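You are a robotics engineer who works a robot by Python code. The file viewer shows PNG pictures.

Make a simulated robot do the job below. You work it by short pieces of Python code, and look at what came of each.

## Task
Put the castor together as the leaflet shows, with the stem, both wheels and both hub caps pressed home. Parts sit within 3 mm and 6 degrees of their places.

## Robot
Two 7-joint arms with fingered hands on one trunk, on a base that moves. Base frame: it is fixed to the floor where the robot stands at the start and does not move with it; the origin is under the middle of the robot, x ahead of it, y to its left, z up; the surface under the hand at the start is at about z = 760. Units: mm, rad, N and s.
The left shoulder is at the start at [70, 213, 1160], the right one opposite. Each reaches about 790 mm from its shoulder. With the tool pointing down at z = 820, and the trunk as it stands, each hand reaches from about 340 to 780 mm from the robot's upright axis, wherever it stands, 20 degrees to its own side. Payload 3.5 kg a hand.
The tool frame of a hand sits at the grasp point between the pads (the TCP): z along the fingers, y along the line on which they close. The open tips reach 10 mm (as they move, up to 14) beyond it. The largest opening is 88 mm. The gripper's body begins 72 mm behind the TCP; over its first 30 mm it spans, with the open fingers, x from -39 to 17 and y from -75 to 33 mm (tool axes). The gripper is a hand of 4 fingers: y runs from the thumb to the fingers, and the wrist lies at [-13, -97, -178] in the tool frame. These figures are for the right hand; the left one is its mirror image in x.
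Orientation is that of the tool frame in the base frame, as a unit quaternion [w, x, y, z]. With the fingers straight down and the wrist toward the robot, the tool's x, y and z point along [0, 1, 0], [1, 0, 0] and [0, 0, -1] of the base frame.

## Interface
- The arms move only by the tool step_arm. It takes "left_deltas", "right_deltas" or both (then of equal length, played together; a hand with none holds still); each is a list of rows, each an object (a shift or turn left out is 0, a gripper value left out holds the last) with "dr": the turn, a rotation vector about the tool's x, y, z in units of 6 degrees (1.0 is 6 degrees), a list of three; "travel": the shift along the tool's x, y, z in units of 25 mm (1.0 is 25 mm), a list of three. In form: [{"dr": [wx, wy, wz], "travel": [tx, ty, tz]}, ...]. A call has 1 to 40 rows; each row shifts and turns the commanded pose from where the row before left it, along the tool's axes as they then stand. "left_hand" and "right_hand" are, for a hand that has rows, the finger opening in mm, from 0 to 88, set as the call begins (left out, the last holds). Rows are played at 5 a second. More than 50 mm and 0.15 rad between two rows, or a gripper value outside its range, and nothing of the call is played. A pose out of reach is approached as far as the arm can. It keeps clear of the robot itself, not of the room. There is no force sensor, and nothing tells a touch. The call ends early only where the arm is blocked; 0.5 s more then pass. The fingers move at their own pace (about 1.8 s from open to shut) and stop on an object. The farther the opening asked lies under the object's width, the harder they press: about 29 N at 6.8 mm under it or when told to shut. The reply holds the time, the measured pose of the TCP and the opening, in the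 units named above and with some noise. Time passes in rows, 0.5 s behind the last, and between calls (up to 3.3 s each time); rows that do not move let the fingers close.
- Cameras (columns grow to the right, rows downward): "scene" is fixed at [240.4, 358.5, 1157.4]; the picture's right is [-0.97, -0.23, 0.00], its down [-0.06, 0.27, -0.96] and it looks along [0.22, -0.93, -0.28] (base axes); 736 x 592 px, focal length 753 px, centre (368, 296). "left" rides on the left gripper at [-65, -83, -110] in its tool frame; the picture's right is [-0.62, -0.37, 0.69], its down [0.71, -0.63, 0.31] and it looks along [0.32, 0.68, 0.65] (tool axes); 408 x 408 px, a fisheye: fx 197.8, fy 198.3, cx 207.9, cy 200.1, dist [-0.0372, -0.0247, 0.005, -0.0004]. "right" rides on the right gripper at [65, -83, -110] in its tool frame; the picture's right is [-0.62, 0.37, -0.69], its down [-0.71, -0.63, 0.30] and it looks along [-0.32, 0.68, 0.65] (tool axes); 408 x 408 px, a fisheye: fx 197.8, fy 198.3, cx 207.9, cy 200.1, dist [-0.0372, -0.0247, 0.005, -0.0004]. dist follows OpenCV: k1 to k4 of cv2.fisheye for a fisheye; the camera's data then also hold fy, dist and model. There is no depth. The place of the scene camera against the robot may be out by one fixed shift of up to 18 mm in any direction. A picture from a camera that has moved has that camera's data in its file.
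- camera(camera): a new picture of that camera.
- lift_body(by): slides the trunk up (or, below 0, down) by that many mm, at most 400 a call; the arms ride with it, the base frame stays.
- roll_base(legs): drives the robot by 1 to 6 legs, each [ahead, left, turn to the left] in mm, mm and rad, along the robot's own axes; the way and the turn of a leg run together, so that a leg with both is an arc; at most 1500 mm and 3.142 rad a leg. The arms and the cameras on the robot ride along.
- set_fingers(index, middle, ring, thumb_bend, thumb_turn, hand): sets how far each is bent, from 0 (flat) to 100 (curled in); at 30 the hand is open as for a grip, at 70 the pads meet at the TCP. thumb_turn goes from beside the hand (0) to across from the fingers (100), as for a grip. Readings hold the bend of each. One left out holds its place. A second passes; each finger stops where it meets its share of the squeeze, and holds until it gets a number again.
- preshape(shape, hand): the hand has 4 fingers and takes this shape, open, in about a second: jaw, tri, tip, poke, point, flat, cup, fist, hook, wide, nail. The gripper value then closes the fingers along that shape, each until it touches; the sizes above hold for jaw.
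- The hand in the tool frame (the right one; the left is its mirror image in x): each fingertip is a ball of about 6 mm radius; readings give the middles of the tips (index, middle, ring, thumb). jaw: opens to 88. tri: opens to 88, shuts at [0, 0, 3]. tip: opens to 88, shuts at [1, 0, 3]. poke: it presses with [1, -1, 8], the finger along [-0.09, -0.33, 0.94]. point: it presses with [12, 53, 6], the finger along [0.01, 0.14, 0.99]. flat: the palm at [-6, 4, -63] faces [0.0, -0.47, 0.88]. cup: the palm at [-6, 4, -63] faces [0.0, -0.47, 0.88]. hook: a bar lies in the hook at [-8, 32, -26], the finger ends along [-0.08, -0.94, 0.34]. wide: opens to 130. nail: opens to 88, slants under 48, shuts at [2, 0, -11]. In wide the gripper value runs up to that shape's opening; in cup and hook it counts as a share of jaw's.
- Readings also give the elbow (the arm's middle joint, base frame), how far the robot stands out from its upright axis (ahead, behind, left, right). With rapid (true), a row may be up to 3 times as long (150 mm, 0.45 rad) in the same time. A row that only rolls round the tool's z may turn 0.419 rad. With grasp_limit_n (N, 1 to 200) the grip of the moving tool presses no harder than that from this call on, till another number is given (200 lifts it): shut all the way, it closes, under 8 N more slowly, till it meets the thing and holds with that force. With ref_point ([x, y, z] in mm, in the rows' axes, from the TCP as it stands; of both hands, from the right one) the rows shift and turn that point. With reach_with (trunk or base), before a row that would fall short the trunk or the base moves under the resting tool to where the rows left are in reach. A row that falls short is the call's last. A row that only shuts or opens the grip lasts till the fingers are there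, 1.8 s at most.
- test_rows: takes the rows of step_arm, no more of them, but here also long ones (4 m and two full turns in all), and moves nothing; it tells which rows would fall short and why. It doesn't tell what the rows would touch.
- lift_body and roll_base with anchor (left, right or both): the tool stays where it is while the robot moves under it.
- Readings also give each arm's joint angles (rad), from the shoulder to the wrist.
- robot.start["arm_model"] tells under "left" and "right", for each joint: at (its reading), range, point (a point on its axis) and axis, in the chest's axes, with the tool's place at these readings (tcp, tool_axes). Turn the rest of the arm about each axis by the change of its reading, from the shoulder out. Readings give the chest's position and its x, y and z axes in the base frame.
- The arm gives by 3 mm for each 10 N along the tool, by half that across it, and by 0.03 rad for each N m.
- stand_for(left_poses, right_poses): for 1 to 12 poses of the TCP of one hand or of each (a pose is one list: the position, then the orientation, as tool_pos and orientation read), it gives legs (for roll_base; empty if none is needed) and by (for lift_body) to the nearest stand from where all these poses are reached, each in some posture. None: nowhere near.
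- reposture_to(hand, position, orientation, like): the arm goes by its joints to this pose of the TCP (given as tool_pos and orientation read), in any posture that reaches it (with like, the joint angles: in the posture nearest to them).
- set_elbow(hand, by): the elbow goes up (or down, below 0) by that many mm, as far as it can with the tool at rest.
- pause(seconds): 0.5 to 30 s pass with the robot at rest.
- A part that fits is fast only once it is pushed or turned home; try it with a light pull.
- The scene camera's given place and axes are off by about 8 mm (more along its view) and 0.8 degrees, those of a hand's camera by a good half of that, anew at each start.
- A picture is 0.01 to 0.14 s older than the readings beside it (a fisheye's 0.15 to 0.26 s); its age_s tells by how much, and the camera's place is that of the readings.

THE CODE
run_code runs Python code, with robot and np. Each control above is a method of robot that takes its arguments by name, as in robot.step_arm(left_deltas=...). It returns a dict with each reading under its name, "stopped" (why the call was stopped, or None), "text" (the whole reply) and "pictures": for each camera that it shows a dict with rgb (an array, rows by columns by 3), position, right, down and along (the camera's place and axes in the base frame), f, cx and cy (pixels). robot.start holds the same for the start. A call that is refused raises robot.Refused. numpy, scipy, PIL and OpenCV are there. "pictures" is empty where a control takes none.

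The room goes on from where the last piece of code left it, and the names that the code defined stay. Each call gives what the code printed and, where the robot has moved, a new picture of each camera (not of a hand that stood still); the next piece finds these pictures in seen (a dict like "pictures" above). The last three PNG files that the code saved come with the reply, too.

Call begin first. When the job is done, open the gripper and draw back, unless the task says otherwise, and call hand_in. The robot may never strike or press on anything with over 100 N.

Request:
begin()

```text
The code runs in /workdir/runs/start0.
clock: 0.0
left_tool_pos: [555.7, -82.7, 1102.7]
left_orientation: [-0.001, 0.708, 0.706, 0.0]
left_gripper_width: 87.5
left_shape: jaw
left_bend: [30.0, 30.0, 30.0, 30.0, 97.0]
left_fingertips: [[-5.1, 48.6, 1.9], [9.3, 49.7, 3.5], [23.4, 49.9, -0.1], [0.1, -50.1, 0.6]]
left_joint angles: [2.393, -0.258, 0.967, 1.216, 1.004, -0.372, -0.038]
left_elbow: [273.2, 118.1, 1353.2]
right_tool_pos: [316.0, -465.2, 1006.7]
right_orientation: [-0.001, 0.707, 0.707, 0.0]
right_gripper_width: 87.8
right_shape: jaw
right_bend: [30.0, 30.0, 30.0, 30.0, 97.0]
right_fingertips: [[5.5, 49.2, 1.7], [-9.1, 49.9, 3.2], [-23.5, 49.7, 0.1], [0.0, -49.4, 0.9]]
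right_joint angles: [2.737, 0.284, -1.297, 2.244, -0.939, -0.141, -0.934]
right_elbow: [185.4, -321.9, 1407.0]
trunk travel left (down, up): [-723.0, 117.0]
robot x, y, heading: [1.7, -0.5, -0.004]
stands out: [620.0, 265.0, 276.0, 527.0]
chest position: [3.5, -1.5, 1160.3]
chest axes: [[1.0, 0.0, -0.0026], [0.0, 1.0, 0.0019], [0.0026, -0.0019, 1.0]]
at 0 s; pictures: scene, right, left
```

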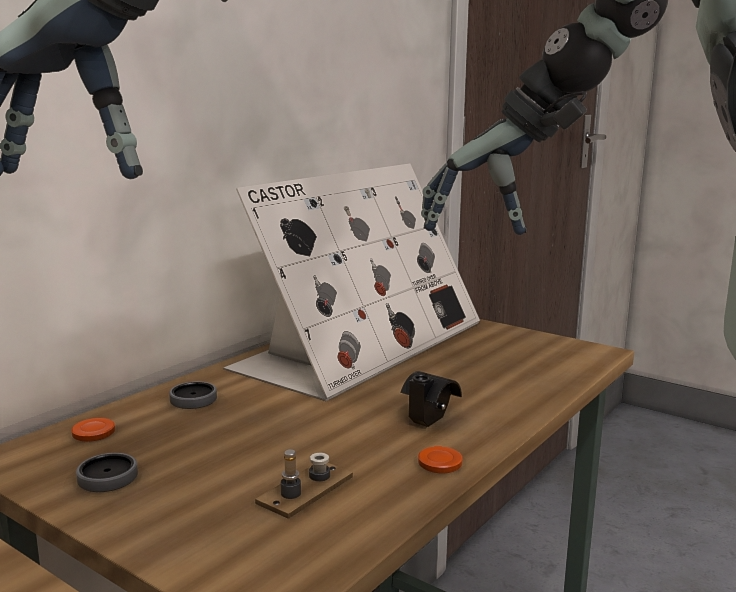

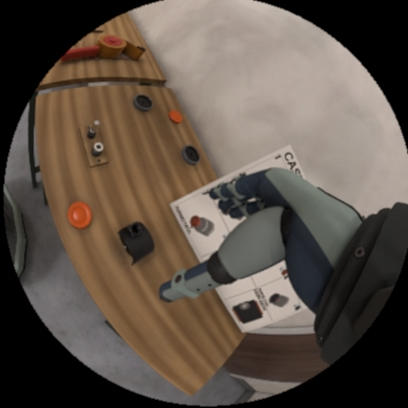

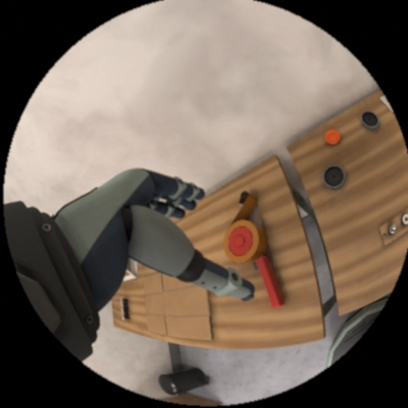

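```python
from PIL import Image
import cv2, json
s=robot.start
print(s.keys())
for k,p in s['pictures'].items():
    print(k,{a:(b if a!='rgb' else b.shape) for a,b in p.items()})
print(json.dumps(s['arm_model'],default=lambda x: x.tolist()))
im=Image.fromarray(s['pictures']['scene']['rgb'])
im.crop((225,150,495,410)).resize((1350,1300),Image.LANCZOS).save('leaf.png')
im.crop((230,350,490,530)).resize((1300,900),Image.LANCZOS).save('parts.png')
```

```text
dict_keys(['stopped', 'text', 'clock', 'left_tool_pos', 'left_orientation', 'left_gripper_width', 'left_shape', 'left_bend', 'left_fingertips', 'left_joint angles', 'left_elbow', 'right_tool_pos', 'right_orientation', 'right_gripper_width', 'right_shape', 'right_bend', 'right_fingertips', 'right_joint angles', 'right_elbow', 'trunk travel left (down, up)', 'robot x, y, heading', 'stands out', 'chest position', 'chest axes', 'pictures', 'arm_model'])
scene {'position': array([ 240.4,  358.5, 1157.4]), 'right': array([-0.9725, -0.2331,  0.    ]), 'down': array([-0.0645,  0.2692, -0.9609]), 'along': array([ 0.224 , -0.9345, -0.2768]), 'f': 753.2, 'cx': 368.0, 'cy': 296.0, 'age_s': 0.051, 'rgb': (592, 736, 3)}
right {'position': array([ 233.8, -399. , 1116.8]), 'right': array([ 0.3688, -0.6204,  0.6921]), 'down': array([-0.6309, -0.7139, -0.3038]), 'along': array([ 0.6826, -0.3246, -0.6548]), 'f': 197.8, 'cx': 207.9, 'cy': 200.1, 'fy': 198.3, 'dist': array([-0.0372, -0.0247,  0.005 , -0.0004]), 'model': 'fisheye', 'age_s': 0.181, 'rgb': (408, 408, 3)}
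left {'position': array([ 474.9, -147.8, 1211.7]), 'right': array([-0.3698, -0.6197, -0.6923]), 'down': array([-0.6304,  0.7147, -0.3028]), 'along': array([ 0.6824,  0.3245, -0.6549]), 'f': 197.8, 'cx': 207.9, 'cy': 200.1, 'fy': 198.3, 'dist': array([-0.0372, -0.0247,  0.005 , -0.0004]), 'model': 'fisheye', 'age_s': 0.185, 'rgb': (408, 408, 3)}
{"left": {"at": [2.39232, -0.25761, 0.96709, 1.21702, 1.00269, -0.37228, -0.03875], "range": [[-1.15192, 2.96706], [-0.40143, 2.56563], [-2.56563, 2.56563], [0.03491, 2.51327], [-1.46608, 1.46608], [-2.00713, 2.00713], [-3.00197, 3.00197]], "point": [[67.0, 147.6, 0.1], [67.0, 215.1, -0.1], [125.2, 192.7, 62.8], [268.8, 117.3, 193.9], [391.3, -66.8, 161.3], [453.0, -65.9, 123.6], [486.2, -66.0, 79.8]], "axis": [[0.0, -1.0, 0.0019], [-0.734, 0.0013, 0.6792], [-0.6568, 0.2535, -0.7102], [0.7025, 0.5481, -0.454], [0.5211, 0.0384, 0.8526], [0.0307, -0.9992, 0.0262], [-0.6051, 0.0023, 0.7962]], "slides": [false, false, false, false, false, false, false], "tcp": [550.6, -79.0, -53.8], "tool_axes": [[0.0002, 1.0, -0.0028], [1.0, -0.0002, 0.0041], [0.0041, -0.0028, -1.0]]}, "right": {"at": [2.73598, 0.28414, -1.29643, 2.24397, -0.93864, -0.1412, -0.93358], "range": [[-1.15192, 2.96706], [-0.40143, 2.56563], [-2.56563, 2.56563], [0.03491, 2.51327], [-1.46608, 1.46608], [-2.00713, 2.00713], [-3.00197, 3.00197]], "point": [[67.0, -143.2, 0.6], [67.0, -210.7, 0.7], [100.4, -235.3, 79.0], [182.3, -319.6, 251.2], [166.2, -464.3, 81.7], [214.4, -472.6, 28.4], [247.7, -472.8, -15.4]], "axis": [[0.0, -1.0, 0.0019], [0.9198, -0.0008, -0.3923], [0.3766, -0.2787, 0.8835], [0.9152, 0.2595, -0.3082], [-0.3838, 0.7944, -0.4708], [-0.6397, -0.5964, -0.4848], [0.6052, -0.0022, -0.796]], "slides": [false, false, false, false, false, false, false], "tcp": [312.0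, -460.5, -149.1], "tool_axes": [[-0.0001, 1.0, -0.0028], [1.0, 0.0001, 0.0043], [0.0043, -0.0028, -1.0]]}}
at 0 s; pictures: leaf.png, parts.png
```

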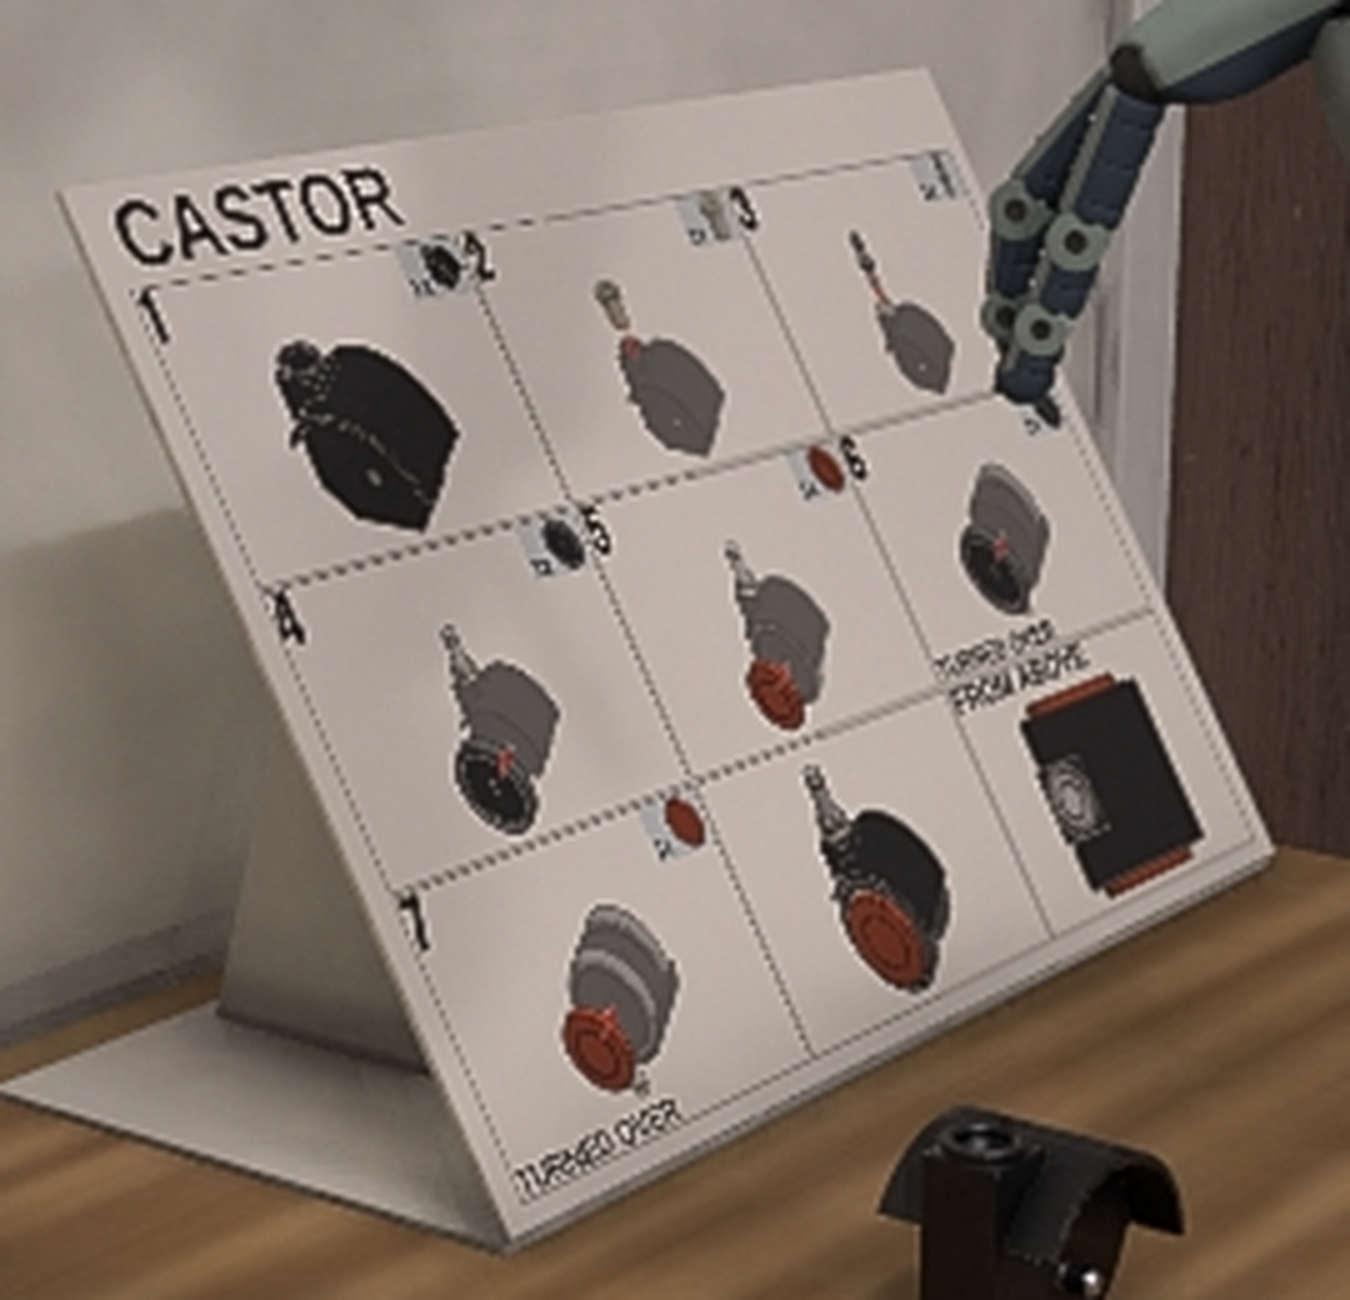

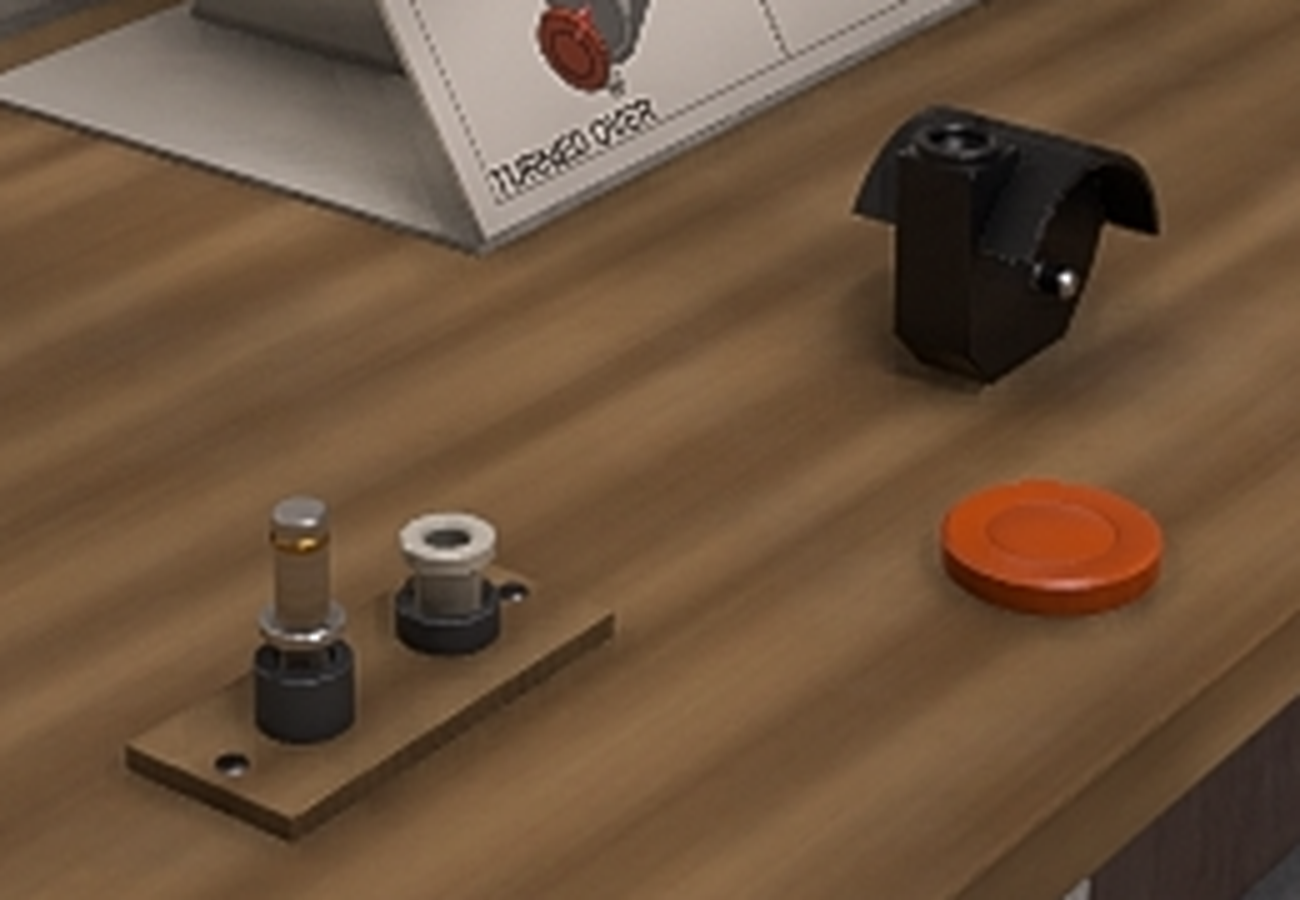

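```python
from scipy.spatial.transform import Rotation as Rot
from scipy.optimize import least_squares
import time, pickle
np.set_printoptions(precision=2,suppress=True,linewidth=160)
def q2R(q): return Rot.from_quat([q[1],q[2],q[3],q[0]]).as_matrix()
def R2q(R):
    q=Rot.from_matrix(R).as_quat(); return [float(q[3]),float(q[0]),float(q[1]),float(q[2])]
def camR(p):
    M=np.stack([p['right'],p['down'],p['along']],1).astype(float)
    U,_,Vt=np.linalg.svd(M); return U@Vt
def ray_c(p,u,v):
    if p.get('model')=='fisheye':
        x=(u-p['cx'])/p['f']; y=(v-p['cy'])/p['fy']; td=np.hypot(x,y); k=p['dist']; t=td
        for i in range(30):
            f=t*(1+k[0]*t**2+k[1]*t**4+k[2]*t**6+k[3]*t**8)-td
            df=1+3*k[0]*t**2+5*k[1]*t**4+7*k[2]*t**6+9*k[3]*t**8
            t-=f/df
        s=np.sin(t)/max(td,1e-9)
        return np.array([x*s,y*s,np.cos(t)])
    d=np.array([(u-p['cx'])/p['f'],(v-p['cy'])/p['f'],1.]); return d/np.linalg.norm(d)
def ray(p,u,v): return np.array(p['position'],float), camR(p)@ray_c(p,u,v)
def proj_c(p,c):
    c=np.atleast_2d(c)
    if p.get('model')=='fisheye':
        r=np.hypot(c[:,0],c[:,1]); t=np.arctan2(r,c[:,2]); k=p['dist']
        td=t*(1+k[0]*t**2+k[1]*t**4+k[2]*t**6+k[3]*t**8); s=td/np.maximum(r,1e-9)
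        return np.stack([p['cx']+p['f']*c[:,0]*s,p['cy']+p['fy']*c[:,1]*s],1)
    return np.stack([p['cx']+p['f']*c[:,0]/c[:,2],p['cy']+p['f']*c[:,1]/c[:,2]],1)
def proj(p,X):
    X=np.array(X,float); r=proj_c(p,(np.atleast_2d(X)-p['position'])@camR(p))
    return r[0] if X.ndim==1 else r
def onz(p,u,v,z):
    o,d=ray(p,u,v); return o+d*(z-o[2])/d[2]
def tri(obs):
    A=np.zeros((3,3));b=np.zeros(3);rs=[]
    for p,u,v in obs:
        o,d=ray(p,u,v); M=np.eye(3)-np.outer(d,d); A+=M; b+=M@o; rs.append((o,M))
    X=np.linalg.solve(A,b)
    return X,[round(float(np.linalg.norm(M@(X-o))),1) for o,M in rs]
P0=robot.start['pictures']
sc,rc,lc=P0['scene'],P0['right'],P0['left']
for n,a,b,c in [('cap1',(440.5,457),(80,215),None),('cap2',(94,427),(176,117),(332,137)),('wheelA',(107,466),(143,103),(334,177)),('wheelB',(193,390),(190,155),(370,120)),('sleeve',(319.5,457.5),(99,146),(406,218)),('stemtop',(290,453),(97,123),None),('bodyhole',(421,377.5),(135,228),None),('leafBL',(327,399),(171,207),None)]:
    obs=[(sc,*a),(rc,*b)]+([(lc,*c)] if c else [])
    print(n,*tri(obs))
for n,uv in [('tbl corner far-right',(633,352)),('edge',(375,572)),('back',(0,443)),('leafBR',(480,322)),('leafback',(224,369))]:
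    print(n,onz(sc,*uv,760))
Image.fromarray(rc['rgb']).crop((30,60,260,290)).resize((1150,1150),Image.LANCZOS).save('r.png')
```

```text
cap1 [ 333.23 -371.96  765.21] [1.9, 1.9]
cap2 [ 735.46 -337.01  767.93] [4.9, 4.5, 6.8]
wheelA [ 659.46 -248.59  772.64] [5.9, 6.8, 5.3]
wheelB [ 666.65 -453.12  771.44] [5.3, 5.8, 5.9]
sleeve [ 448.51 -299.06  787.35] [1.4, 2.6, 2.0]
stemtop [ 463.7  -260.08  810.32] [2.6, 2.6]
bodyhole [ 370.69 -456.65  820.12] [1.2, 1.2]
leafBL [ 500.68 -503.71  758.94] [1.2, 1.2]
tbl corner far-right [ 100.1  -778.57  760.  ]
edge [ 361.28 -171.    760.  ]
back [ 827.95 -298.81  760.  ]
leafBR [ 339.32 -872.02  760.  ]
leafback [ 674.02 -569.43  760.  ]
at 0 s; pictures: r.png
```

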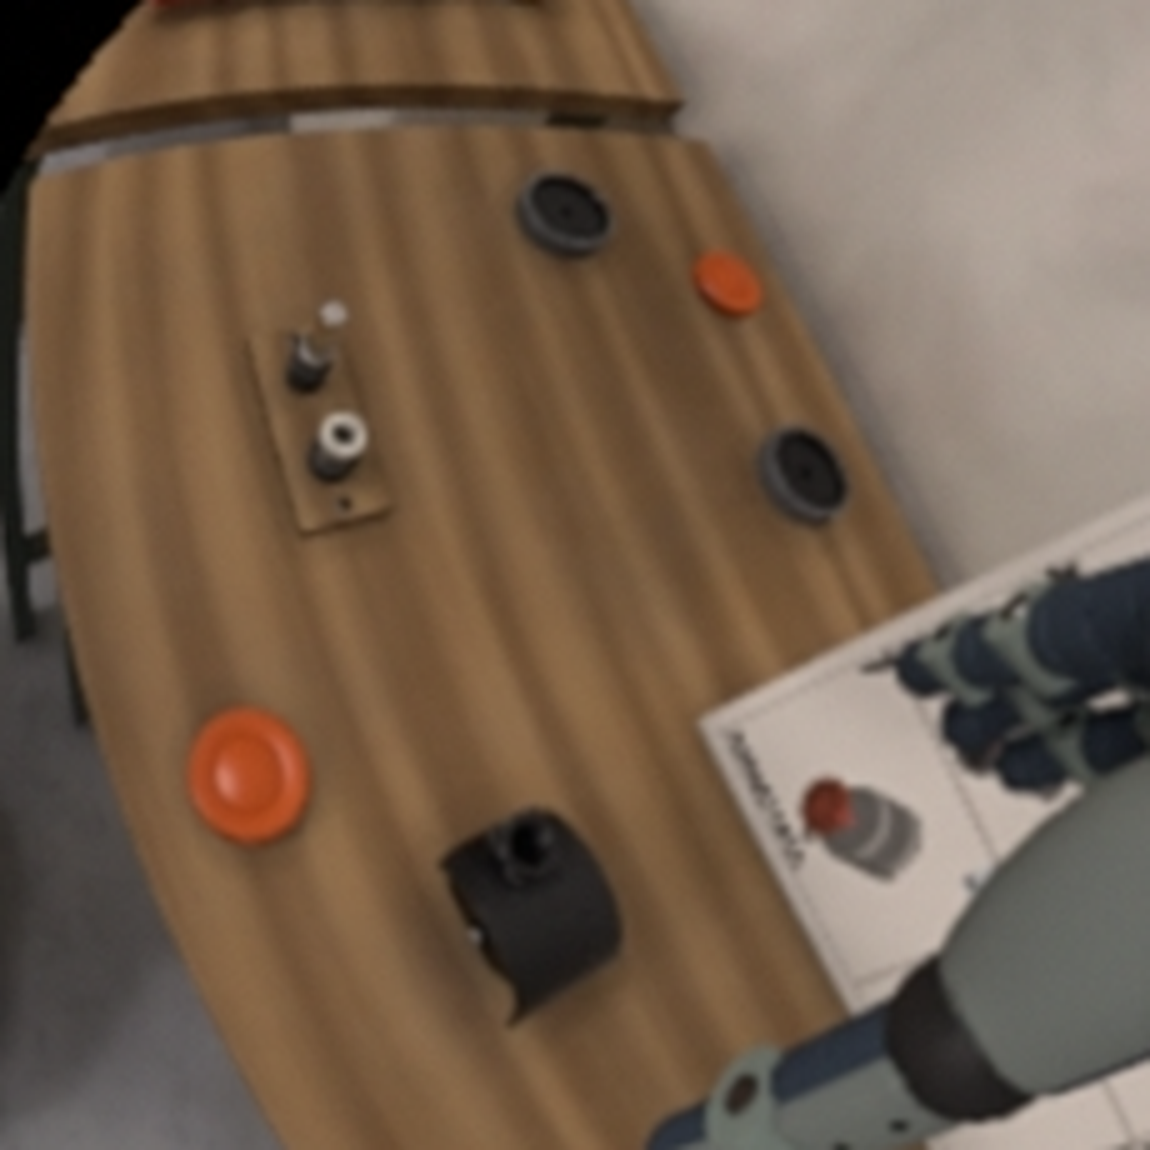

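```python
for i in range(3):
    t=time.time(); r=robot.camera(camera='right'); print(time.time()-t, r.keys())
    print(r['text']); print({a:b for a,b in r['pictures']['right'].items() if a in('position','right','down','along','age_s')})
for i in range(3):
    r=robot.pause(seconds=0.5); print(r['clock'],r['right_tool_pos'],r['right_orientation'],r['right_joint angles'],r['chest position'],r['robot x, y, heading'])
for uv in [(325,338),(213,347),(113,326),(278,155),(338,315),(288,148)]:
    print(uv,onz(lc,*uv,760))
for uv in [(37,96),(170,89),(195,396),(245,333)]:
    print(uv,onz(rc,*uv,760))
print(tri([(sc,237,188),(rc,292,146)]))
```

```text
1.0410809516906738 dict_keys(['stopped', 'text', 'taken', 'pictures'])
taken
{'position': array([ 233.8, -399. , 1116.8]), 'right': array([ 0.37, -0.62,  0.69]), 'down': array([-0.63, -0.71, -0.3 ]), 'along': array([ 0.68, -0.32, -0.65]), 'age_s': 0.181}
0.9483444690704346 dict_keys(['stopped', 'text', 'taken', 'pictures'])
taken
{'position': array([ 233.8, -399. , 1116.8]), 'right': array([ 0.37, -0.62,  0.69]), 'down': array([-0.63, -0.71, -0.3 ]), 'along': array([ 0.68, -0.32, -0.65]), 'age_s': 0.181}
0.7668402194976807 dict_keys(['stopped', 'text', 'taken', 'pictures'])
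taken
{'position': array([ 233.8, -399. , 1116.8]), 'right': array([ 0.37, -0.62,  0.69]), 'down': array([-0.63, -0.71, -0.3 ]), 'along': array([ 0.68, -0.32, -0.65]), 'age_s': 0.181}
0.5 [316.0, -465.6, 1006.8] [-0.002, 0.707, 0.707, 0.0] [2.737, 0.284, -1.297, 2.241, -0.939, -0.143, -0.932] [3.4, -1.5, 1160.3] [1.7, -0.5, -0.004]
1.0 [315.9, -465.5, 1006.7] [-0.002, 0.707, 0.707, 0.0] [2.735, 0.284, -1.297, 2.241, -0.939, -0.143, -0.932] [3.4, -1.5, 1160.3] [1.7, -0.5, -0.004]
1.5 [315.9, -465.5, 1006.7] [-0.002, 0.707, 0.707, 0.0] [2.735, 0.284, -1.297, 2.241, -0.939, -0.143, -0.932] [3.4, -1.5, 1160.3] [1.7, -0.5, -0.004]
(325, 338) [377.14  -1.27 760.  ]
(213, 347) [506.2  313.14 760.  ]
(113, 326) [ 843.63 1160.32  760.  ]
(278, 155) [ 847.1 -193.5  760. ]
(338, 315) [410.61 -53.32 760.  ]
(288, 148) [ 835.97 -229.07  760.  ]
(37, 96) [403.69 -63.11 760.  ]
(170, 89) [ 823.93 -236.97  760.  ]
(195, 396) [  98.09 -824.7   760.  ]
(245, 333) [ 349.77 -907.81  760.  ]
(array([ 633.79, -552.22, 1024.08]), [2.5, 2.5])
at 2 s; pictures: scene
```

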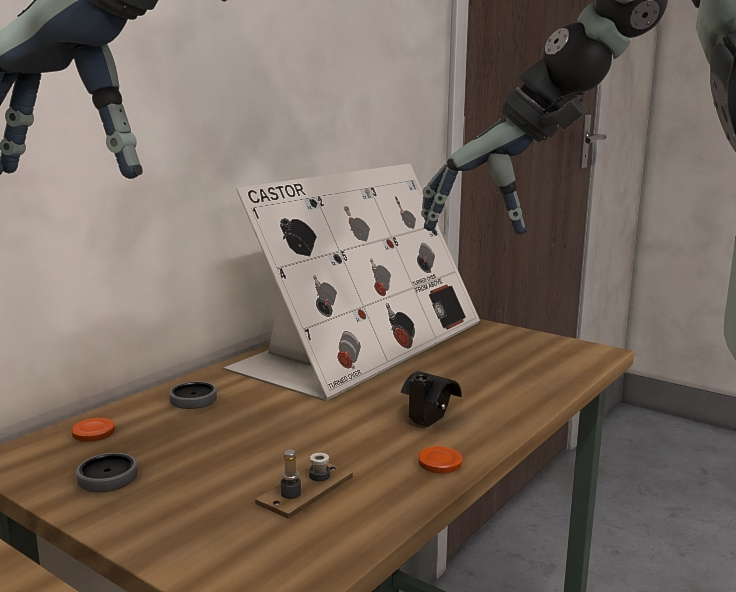

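```python
TH=np.radians(-23.3)
EA=np.array([np.cos(TH),np.sin(TH),0]); EB=np.array([-np.sin(TH),np.cos(TH),0]); EZ=np.array([0,0,1.])
RT=np.stack([EA,EB,EZ],1)
def W(a,b,z): return RT@np.array([a,b,z],float)
def T(p): return RT.T@np.array(p,float)
ST={}
def upd(r):
    for k,v in r.items():
        if k not in('pictures','text'): ST[k]=v
    if r.get('stopped'): print('STOPPED:',r['stopped'])
    return r
upd(r)
def pose(h): return np.array(ST[h+'_tool_pos'],float), q2R(ST[h+'_orientation'])
def rows_between(p0,R0,p1,R1,step=25,astep=0.12,n=None):
    rv=Rot.from_matrix(R0.T@R1).as_rotvec()
    if n is None: n=int(max(1,np.ceil(np.linalg.norm(p1-p0)/step),np.ceil(np.linalg.norm(rv)/astep)))
    out=[];R=R0.copy()
    for i in range(n):
        out.append({'travel':[float(x) for x in R.T@(p1-p0)/n/25],'dr':[float(x) for x in rv/n/np.radians(6)]})
        R=R@Rot.from_rotvec(rv/n).as_matrix()
    return out
def play(h,rows,**kw):
    r=None
    for i in range(0,len(rows),40):
        r=upd(robot.step_arm(**{h+'_deltas':rows[i:i+40]},**kw))
        if r.get('stopped'): break
    return r
def err(h,p,R):
    p0,R0=pose(h); return p-p0, np.degrees(Rot.from_matrix(R@R0.T).as_rotvec())
def go(h,p,R=None,step=25,astep=0.12,fix=0,verbose=True,**kw):
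    p=np.array(p,float); p0,R0=pose(h)
    if R is None: R=R0
    r=play(h,rows_between(p0,R0,p,R,step,astep),**kw)
    for i in range(fix):
        e,a=err(h,p,R)
        if r.get('stopped') or (np.linalg.norm(e)<0.25 and np.linalg.norm(a)<0.25) or np.linalg.norm(e)>8: break
        p0,R0=pose(h); r=play(h,rows_between(p0,R0,p,R,step,astep))
    if verbose:
        e,a=err(h,p,R); print(h,'at T',T(pose(h)[0]),'err',T(e),a,'w',ST[h+'_gripper_width'])
    return r
def test(h,wps):
    p0,R0=pose(h); rows=[]
    for p,R in wps:
        rows+=rows_between(p0,R0,np.array(p,float),R,100,0.3); p0,R0=np.array(p,float),R
    r=robot.test_rows(**{h+'_deltas':rows}); return r['text']
def Rz(deg): return Rot.from_euler('z',deg,degrees=True).as_matrix()
def Rax(ax,deg): 
    ax=np.array(ax,float); return Rot.from_rotvec(ax/np.linalg.norm(ax)*np.radians(deg)).as_matrix()
RD=np.stack([EB,EA,-EZ],1)  # fingers down, wrist toward the robot, table aligned
def Rdown(yaw=0): return Rz(yaw)@RD
LOG=[]
def snap(c,wait=0.5):
    if wait: upd(robot.pause(seconds=wait))
    p=robot.camera(camera=c)['pictures'][c]
    p=dict(p); p['cam']=c; p['st']=dict(ST); p['id']=len(LOG); LOG.append(p); return p
def zoom(p,u,v,half,name,S=1000,gamma=1.0,marks=None,grid=True):
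    u0,v0=int(round(u-half)),int(round(v-half)); n=int(2*half); k=S/n
    im=Image.fromarray(p['rgb']).crop((u0,v0,u0+n,v0+n)).resize((S,S),Image.BICUBIC)
    a=np.array(im)
    if gamma!=1: a=(255*(a/255.)**gamma).astype(np.uint8)
    a=np.ascontiguousarray(a)
    if grid:
        st=10 if n<=130 else 20 if n<=260 else 50
        for x in range((u0//st+1)*st,u0+n,st):
            X=int((x-u0+0.5)*k); cv2.line(a,(X,0),(X,10),(255,255,0),1); cv2.putText(a,str(x),(X-14,24),0,0.45,(255,255,0),1)
        for y in range((v0//st+1)*st,v0+n,st):
            Y=int((y-v0+0.5)*k); cv2.line(a,(0,Y),(10,Y),(255,255,0),1); cv2.putText(a,str(y),(12,Y+5),0,0.45,(255,255,0),1)
    for m in (marks or []):
        pts,col=m
        for x,y in np.atleast_2d(pts):
            if np.isfinite(x) and abs(x)<5000 and abs(y)<5000: cv2.circle(a,(int((x-u0+0.5)*k),int((y-v0+0.5)*k)),1 if len(np.atleast_2d(pts))>8 else 3,col,-1)
    if name: Image.fromarray(a).save(name)
    return a
tgt=W(40,-130,0)
r=upd(robot.roll_base(legs=[[0,0,float(TH+0.004)],[40,-130,0]]))
print(r['text'])
```

```text
clock: 4.7
left_tool_pos: [468.0, -429.3, 1101.1]
left_orientation: [-0.001, 0.832, 0.554, 0.0]
left_gripper_width: 87.5
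left_shape: jaw
left_bend: [30.0, 30.0, 30.0, 30.0, 97.0]
left_fingertips: [[-5.1, 48.6, 1.9], [9.3, 49.7, 3.5], [23.4, 49.9, -0.1], [0.1, -50.1, 0.6]]
left_joint angles: [2.393, -0.257, 0.967, 1.218, 1.004, -0.374, -0.04]
left_elbow: [281.2, -137.2, 1355.9]
right_tool_pos: [100.1, -688.1, 1006.6]
right_orientation: [-0.001, 0.832, 0.554, 0.001]
right_gripper_width: 87.8
right_shape: jaw
right_bend: [30.0, 30.0, 30.0, 30.0, 97.0]
right_fingertips: [[5.5, 49.2, 1.7], [-9.1, 49.9, 3.2], [-23.5, 49.7, 0.1], [0.0, -49.4, 0.9]]
right_joint angles: [2.737, 0.283, -1.297, 2.244, -0.939, -0.143, -0.932]
right_elbow: [32.6, -505.3, 1408.3]
trunk travel left (down, up): [-723.0, 117.0]
robot x, y, heading: [-14.5, -134.4, -0.395]
stands out: [620.0, 265.0, 275.0, 527.0]
chest position: [-10.8, -141.2, 1159.9]
chest axes: [[0.9226, -0.3858, -0.0027], [0.3858, 0.9226, 0.0022], [0.0016, -0.0031, 1.0]]
at 5 s; pictures: scene, right, left
```

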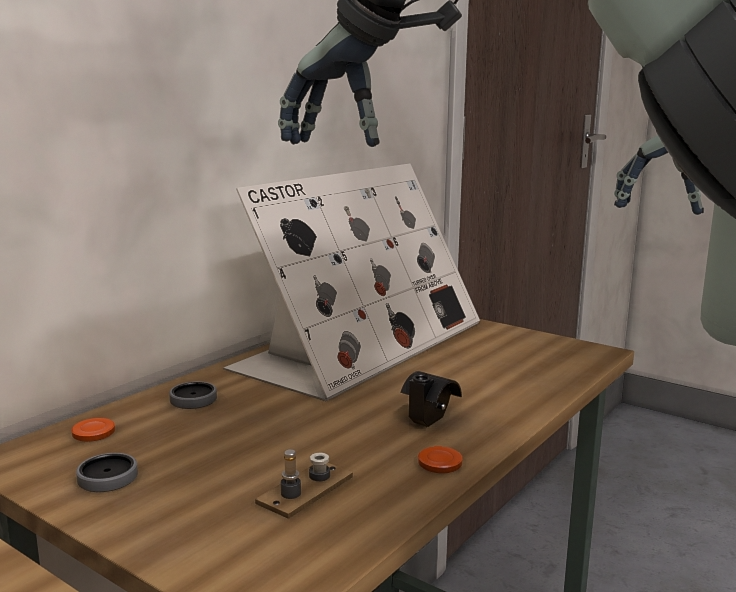

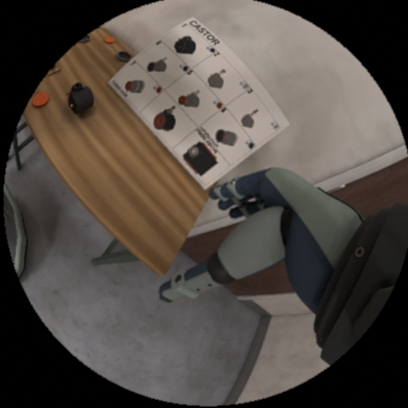

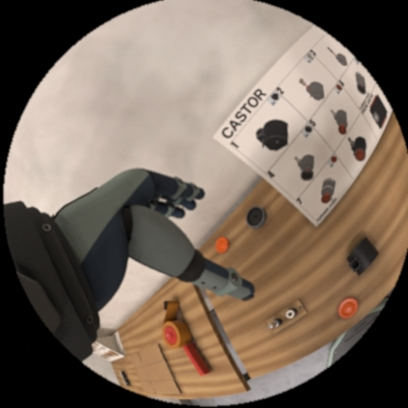

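```python
print(T(pose('left')[0]),T(pose('right')[0]))
print(test('left',[(W(560,60,1020),RD)]))
print(test('right',[(W(610,-580,920),RD)]))
go('left',W(560,60,1020),RD)
go('right',W(610,-580,920),RD)
p1=snap('right')
def rectify(p,O,U,V,w,h,res):
    xs,ys=np.meshgrid(np.arange(0,w,res),np.arange(0,h,res))
    X=O+xs[...,None]*U+ys[...,None]*V
    uv=proj(p,X.reshape(-1,3)).reshape(*xs.shape,2).astype(np.float32)
    return cv2.remap(p['rgb'],uv[...,0],uv[...,1],cv2.INTER_CUBIC)
LO=W(803,-250,1030); LV=(W(659,0,759)-W(800,0,1024)); LV/=np.linalg.norm(LV)
Image.fromarray(rectify(p1,LO,-EB,LV,440,320,0.3)).save('leaf1.png')
```

```text
[ 599.64 -209.17 1101.1 ] [ 364.11 -592.39 1006.6 ]
every row is in reach
left fingertips at the last pose, as now bent (base frame): [[580.0, -189.0, 1020.0], [587.0, -176.0, 1019.0], [592.0, -163.0, 1022.0], [491.0, -145.0, 1021.0]]
every row is in reach
right fingertips at the last pose, as now bent (base frame): [[377.0, -788.0, 919.0], [372.0, -801.0, 918.0], [367.0, -814.0, 921.0], [284.0, -753.0, 920.0]]
left at T [ 558.14   62.14 1021.7 ] err [ 1.86 -2.14 -1.7 ] [-0.25 -0.03 -0.14] w 87.5
right at T [ 608.89 -582.57  920.2 ] err [ 1.11  2.57 -0.2 ] [-0.29 -0.19 -0.14] w 87.8
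at 12 s; pictures: scene, right, left, leaf1.png
```

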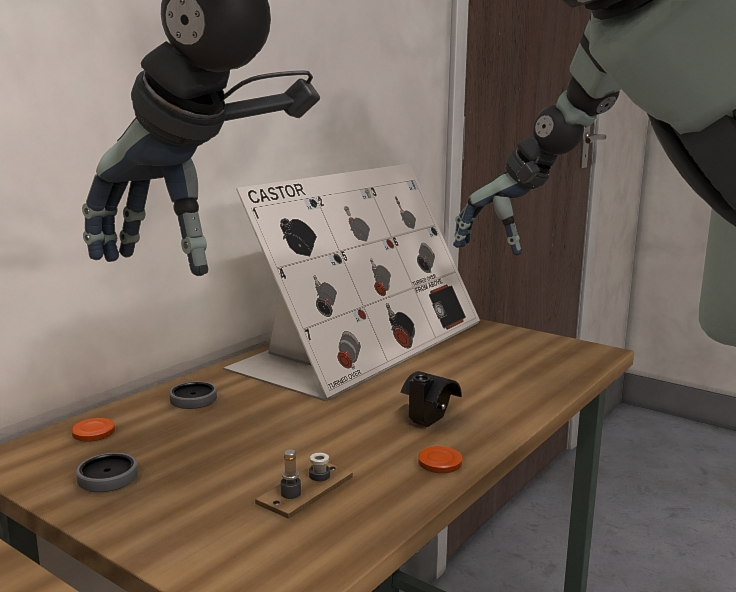

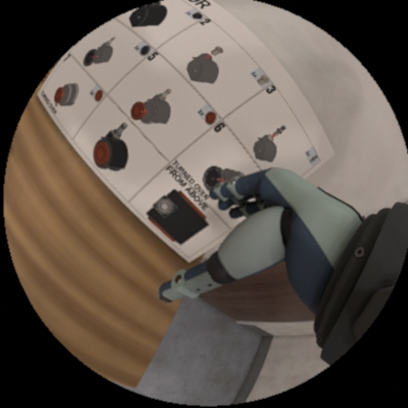

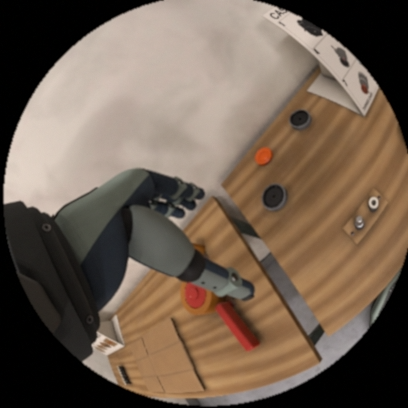

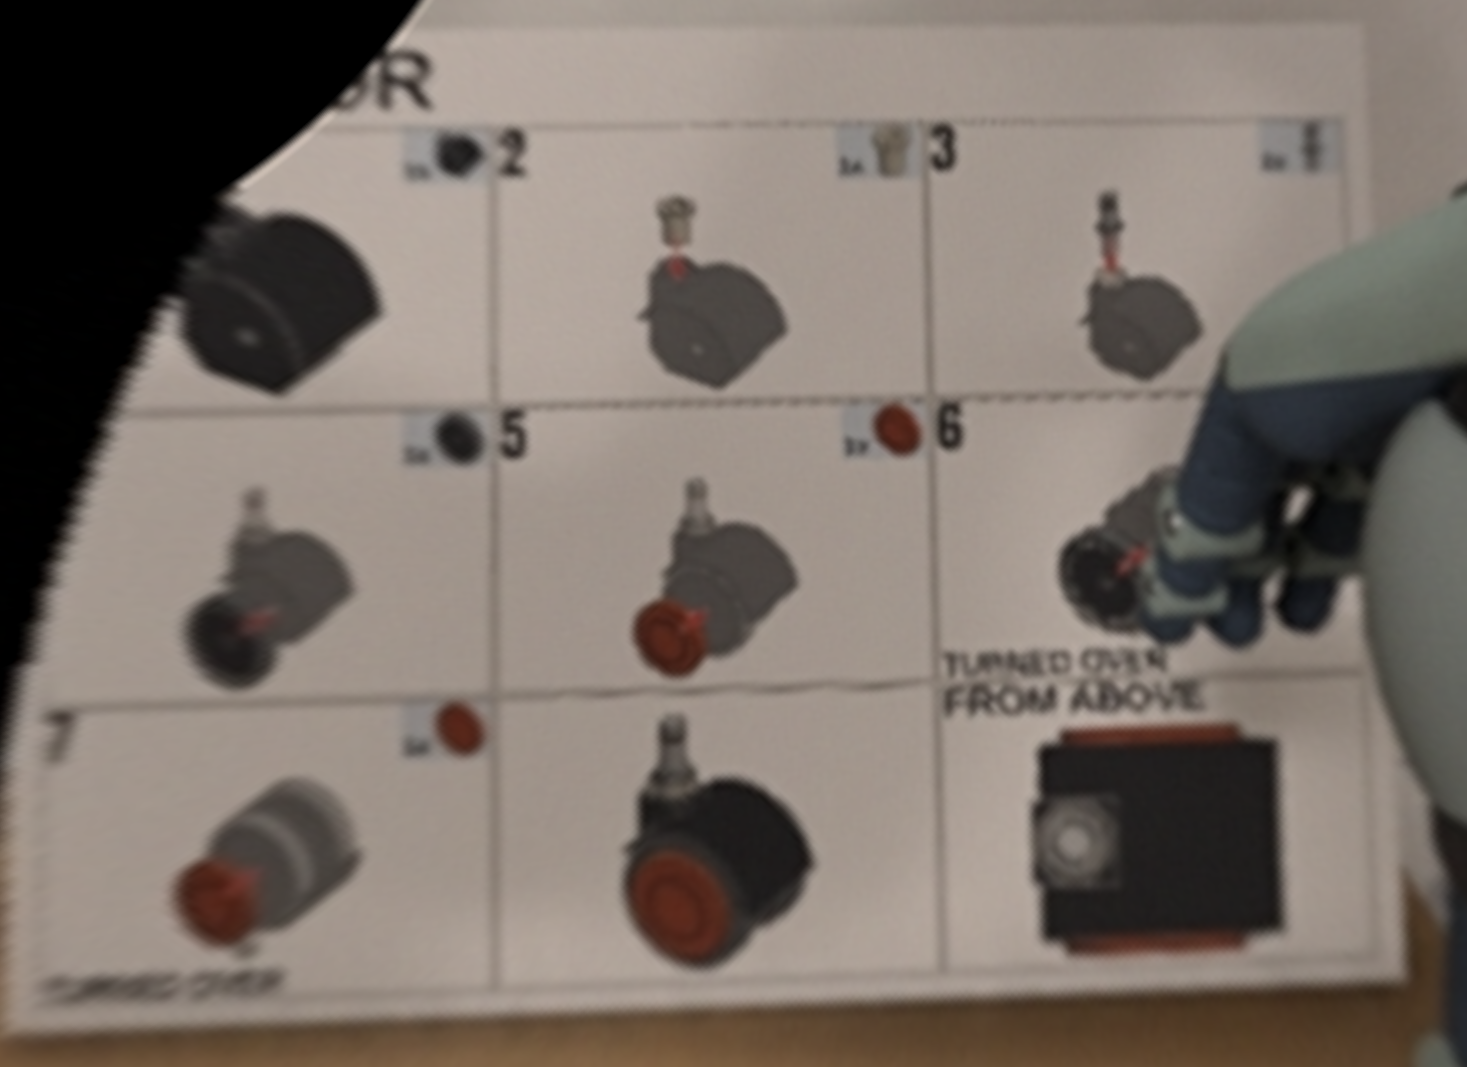

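```python
def Rt(yaw=0,pitch=0,roll=0):
    # pitch>0: fingers tip forward (away from robot); roll about the table 'a' axis
    return Rz(yaw)@Rax(EB,-pitch)@Rax(EA,roll)@RD
views=[(W(540,-420,880),Rt(0)),(W(560,-340,870),Rt(0)),(W(500,-310,870),Rt(30)),(W(600,-250,870),Rt(45)),(W(560,-180,860),Rt(10)),(W(620,-120,860),Rt(40,20)),(W(520,-250,880),Rt(0,-15,-20)),(W(480,-330,880),Rt(-25,0,15)),(W(560,-330,930),Rt(10,25,0))]
print(test('right',views[:5]))
go('left',W(520,200,1020),RD)
VR=[]
for p,R in views:
    r=go('right',p,R)
    if r.get('stopped'): break
    VR.append(snap('right'))
def sheet(ps,name,cols=3,k=1):
    rows=int(np.ceil(len(ps)/cols)); a=np.zeros((408*rows,408*cols,3),np.uint8)
    for i,p in enumerate(ps):
        b=p['rgb'].copy(); cv2.putText(b,str(p['id']),(5,20),0,0.7,(255,255,0),2); a[i//cols*408:i//cols*408+408,i%cols*408:i%cols*408+408]=b
    Image.fromarray(a).resize((int(a.shape[1]*k),int(a.shape[0]*k)),Image.BICUBIC).save(name)
sheet(VR,'vr.png',3,1.2)
```

```text
every row is in reach
right fingertips at the last pose, as now bent (base frame): [[494.0, -392.0, 857.0], [492.0, -406.0, 856.0], [489.0, -420.0, 859.0], [397.0, -374.0, 858.0]]
left at T [ 521.29  199.79 1018.7 ] err [-1.29  0.21  1.3 ] [ 0.41 -0.   -0.04] w 87.5
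right at T [ 540.63 -415.22  881.2 ] err [-0.63 -4.78 -1.2 ] [ 0.22 -0.13 -0.14] w 87.8
right at T [ 559.5  -341.98  870.3 ] err [ 0.5   1.98 -0.3 ] [0.07 0.32 0.37] w 87.8
right at T [ 501.97 -310.03  870.  ] err [-1.97  0.03  0.  ] [ 0.33 -0.14 -0.36] w 87.8
right at T [ 597.87 -249.57  867.5 ] err [ 2.13 -0.43  2.5 ] [-0.13 -0.19  0.35] w 87.8
right at T [ 562.02 -179.97  862.  ] err [-2.02 -0.03 -2.  ] [-0.1   0.5  -0.23] w 87.8
right at T [ 621.07 -122.42  858.1 ] err [-1.07  2.42  1.9 ] [0.05 0.01 0.03] w 87.8
right at T [ 519.22 -250.23  883.2 ] err [ 0.78  0.23 -3.2 ] [ 0.21 -0.07  0.19] w 87.6
right at T [ 478.99 -329.73  878.6 ] err [ 1.01 -0.27  1.4 ] [-0.14 -0.03 -0.31] w 87.6
right at T [ 560.4  -330.16  931.9 ] err [-0.4   0.16 -1.9 ] [-0.1  -0.06  0.24] w 87.6
at 35 s; pictures: scene, right, left, vr.png
```

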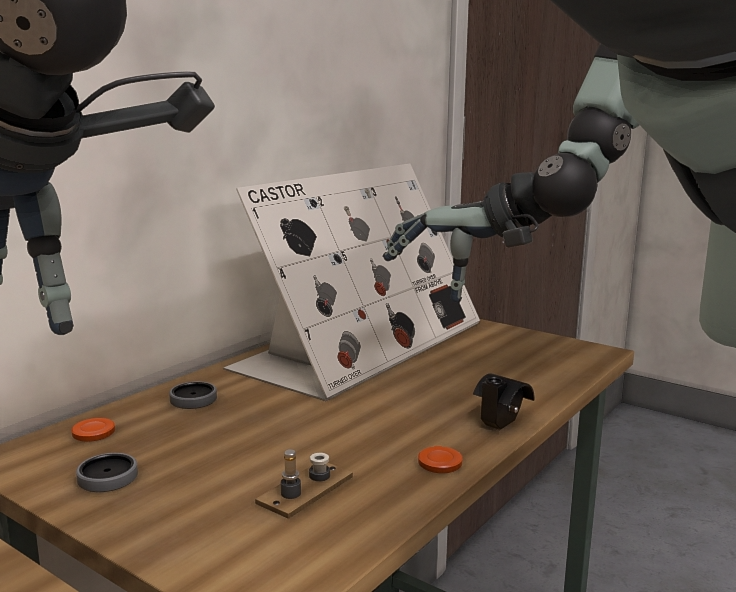

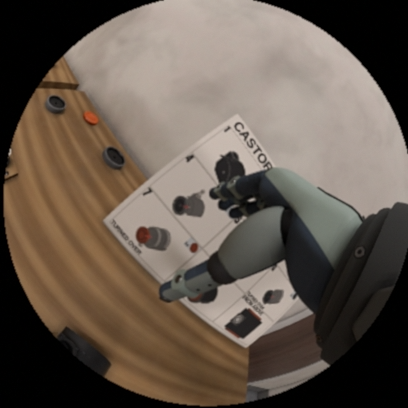

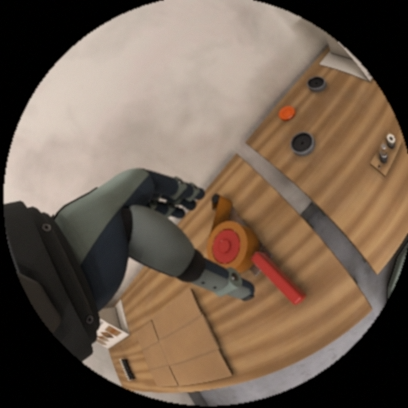

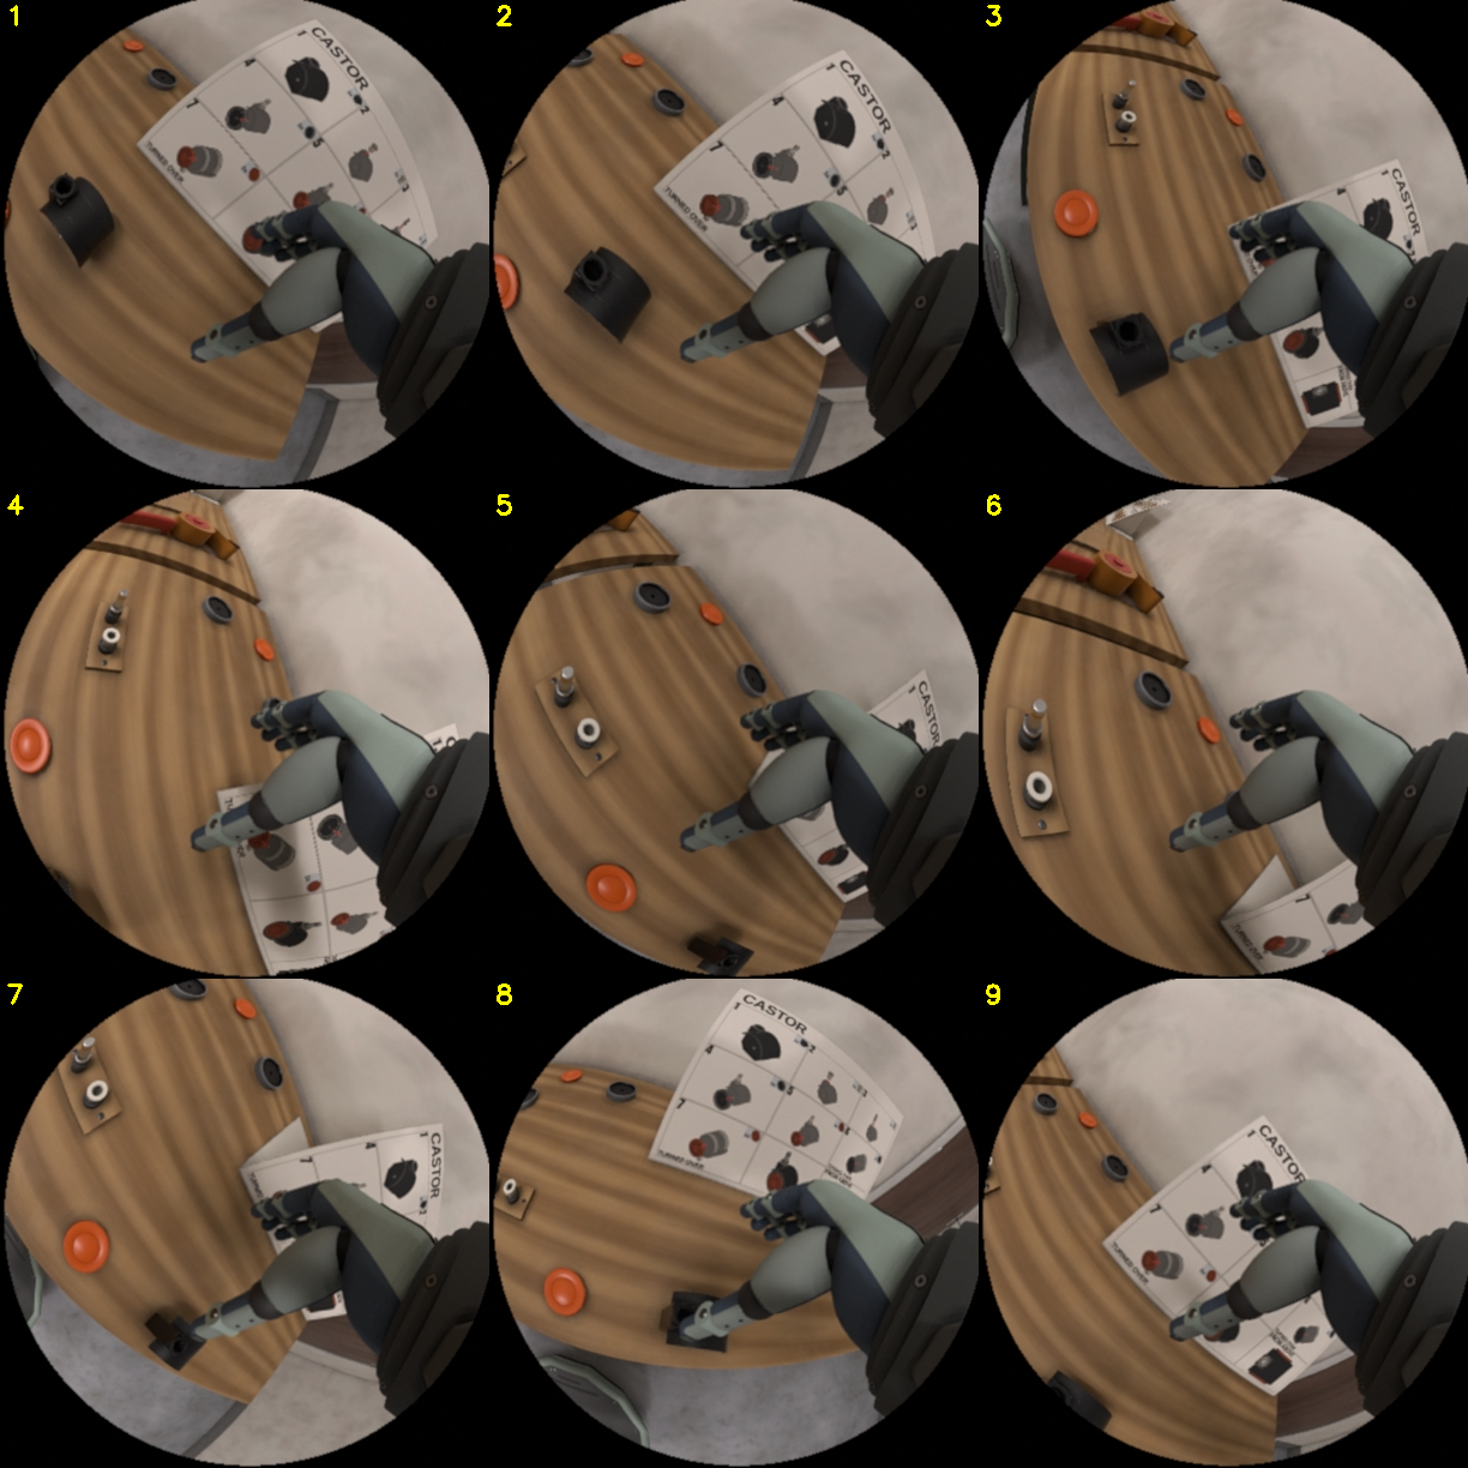

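```python
for i,(u,v) in {1:(65,186),2:(593-490,269),3:(1128-979,328),5:(733-490,958-490),7:(188,1338-979),8:(692-490,1330-979)}.items():
    p=LOG[i]; print(i,T(onz(p,u/1.2,v/1.2,820)),'tcp',T(p['st']['right_tool_pos']),'elbow',T(p['st']['right_elbow']),p['st']['clock'])
s2=snap('scene',0)
print(T(onz(sc,421,377.5,820)),T(onz(s2,494,378.5,820)))
tiles=[]
for i in range(1,10):
    p=LOG[i]; uv=proj(p,W(490,-295,800)); print(i,uv)
    tiles.append(zoom(p,*uv,60,None,S=450,gamma=0.6,marks=[(proj(p,[W(521,-273,820)]),(255,0,0)),(proj(p,[onz(s2,494,378.5,820)]),(0,255,0))]))
Image.fromarray(np.vstack([np.hstack(tiles[i*3:i*3+3]) for i in range(3)])).save('t.png')
zoom(s2,470,410,80,'s.png',gamma=0.6)
```

```text
1 [ 522.85 -276.05  820.  ] tcp [ 540.76 -415.27  881.7 ] elbow [ 363.03 -345.92 1328.1 ] 17.5
2 [ 520.65 -272.34  820.  ] tcp [ 559.32 -342.06  870.4 ] elbow [ 362.22 -298.03 1321.5 ] 19.4
3 [ 451.02 -319.27  820.  ] tcp [ 501.09 -310.52  870.7 ] elbow [ 361.01 -336.66 1325.8 ] 21.4
5 [ 456.95 -319.51  820.  ] tcp [ 561.68 -179.68  862.3 ] elbow [ 360.   -270.35 1306.6 ] 25.6
7 [ 462.61 -323.68  820.  ] tcp [ 519.64 -249.94  883.5 ] elbow [ 351.22 -267.93 1325.8 ] 30.4
8 [ 440.11 -326.83  820.  ] tcp [ 478.93 -329.86  878.5 ] elbow [ 347.01 -418.69 1329.1 ] 32.8
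[ 522.95 -273.68  820.  ] [ 452.72 -322.33  820.  ]
1 [ 40.89 199.18]
2 [ 81.71 270.9 ]
3 [141.22 236.44]
4 [ 62.4 305.3]
5 [192.   359.52]
6 [153.09 447.28]
7 [149.09 262.68]
8 [138.35 243.71]
9 [ 58.65 301.76]
at 35 s; pictures: t.png, s.png
```

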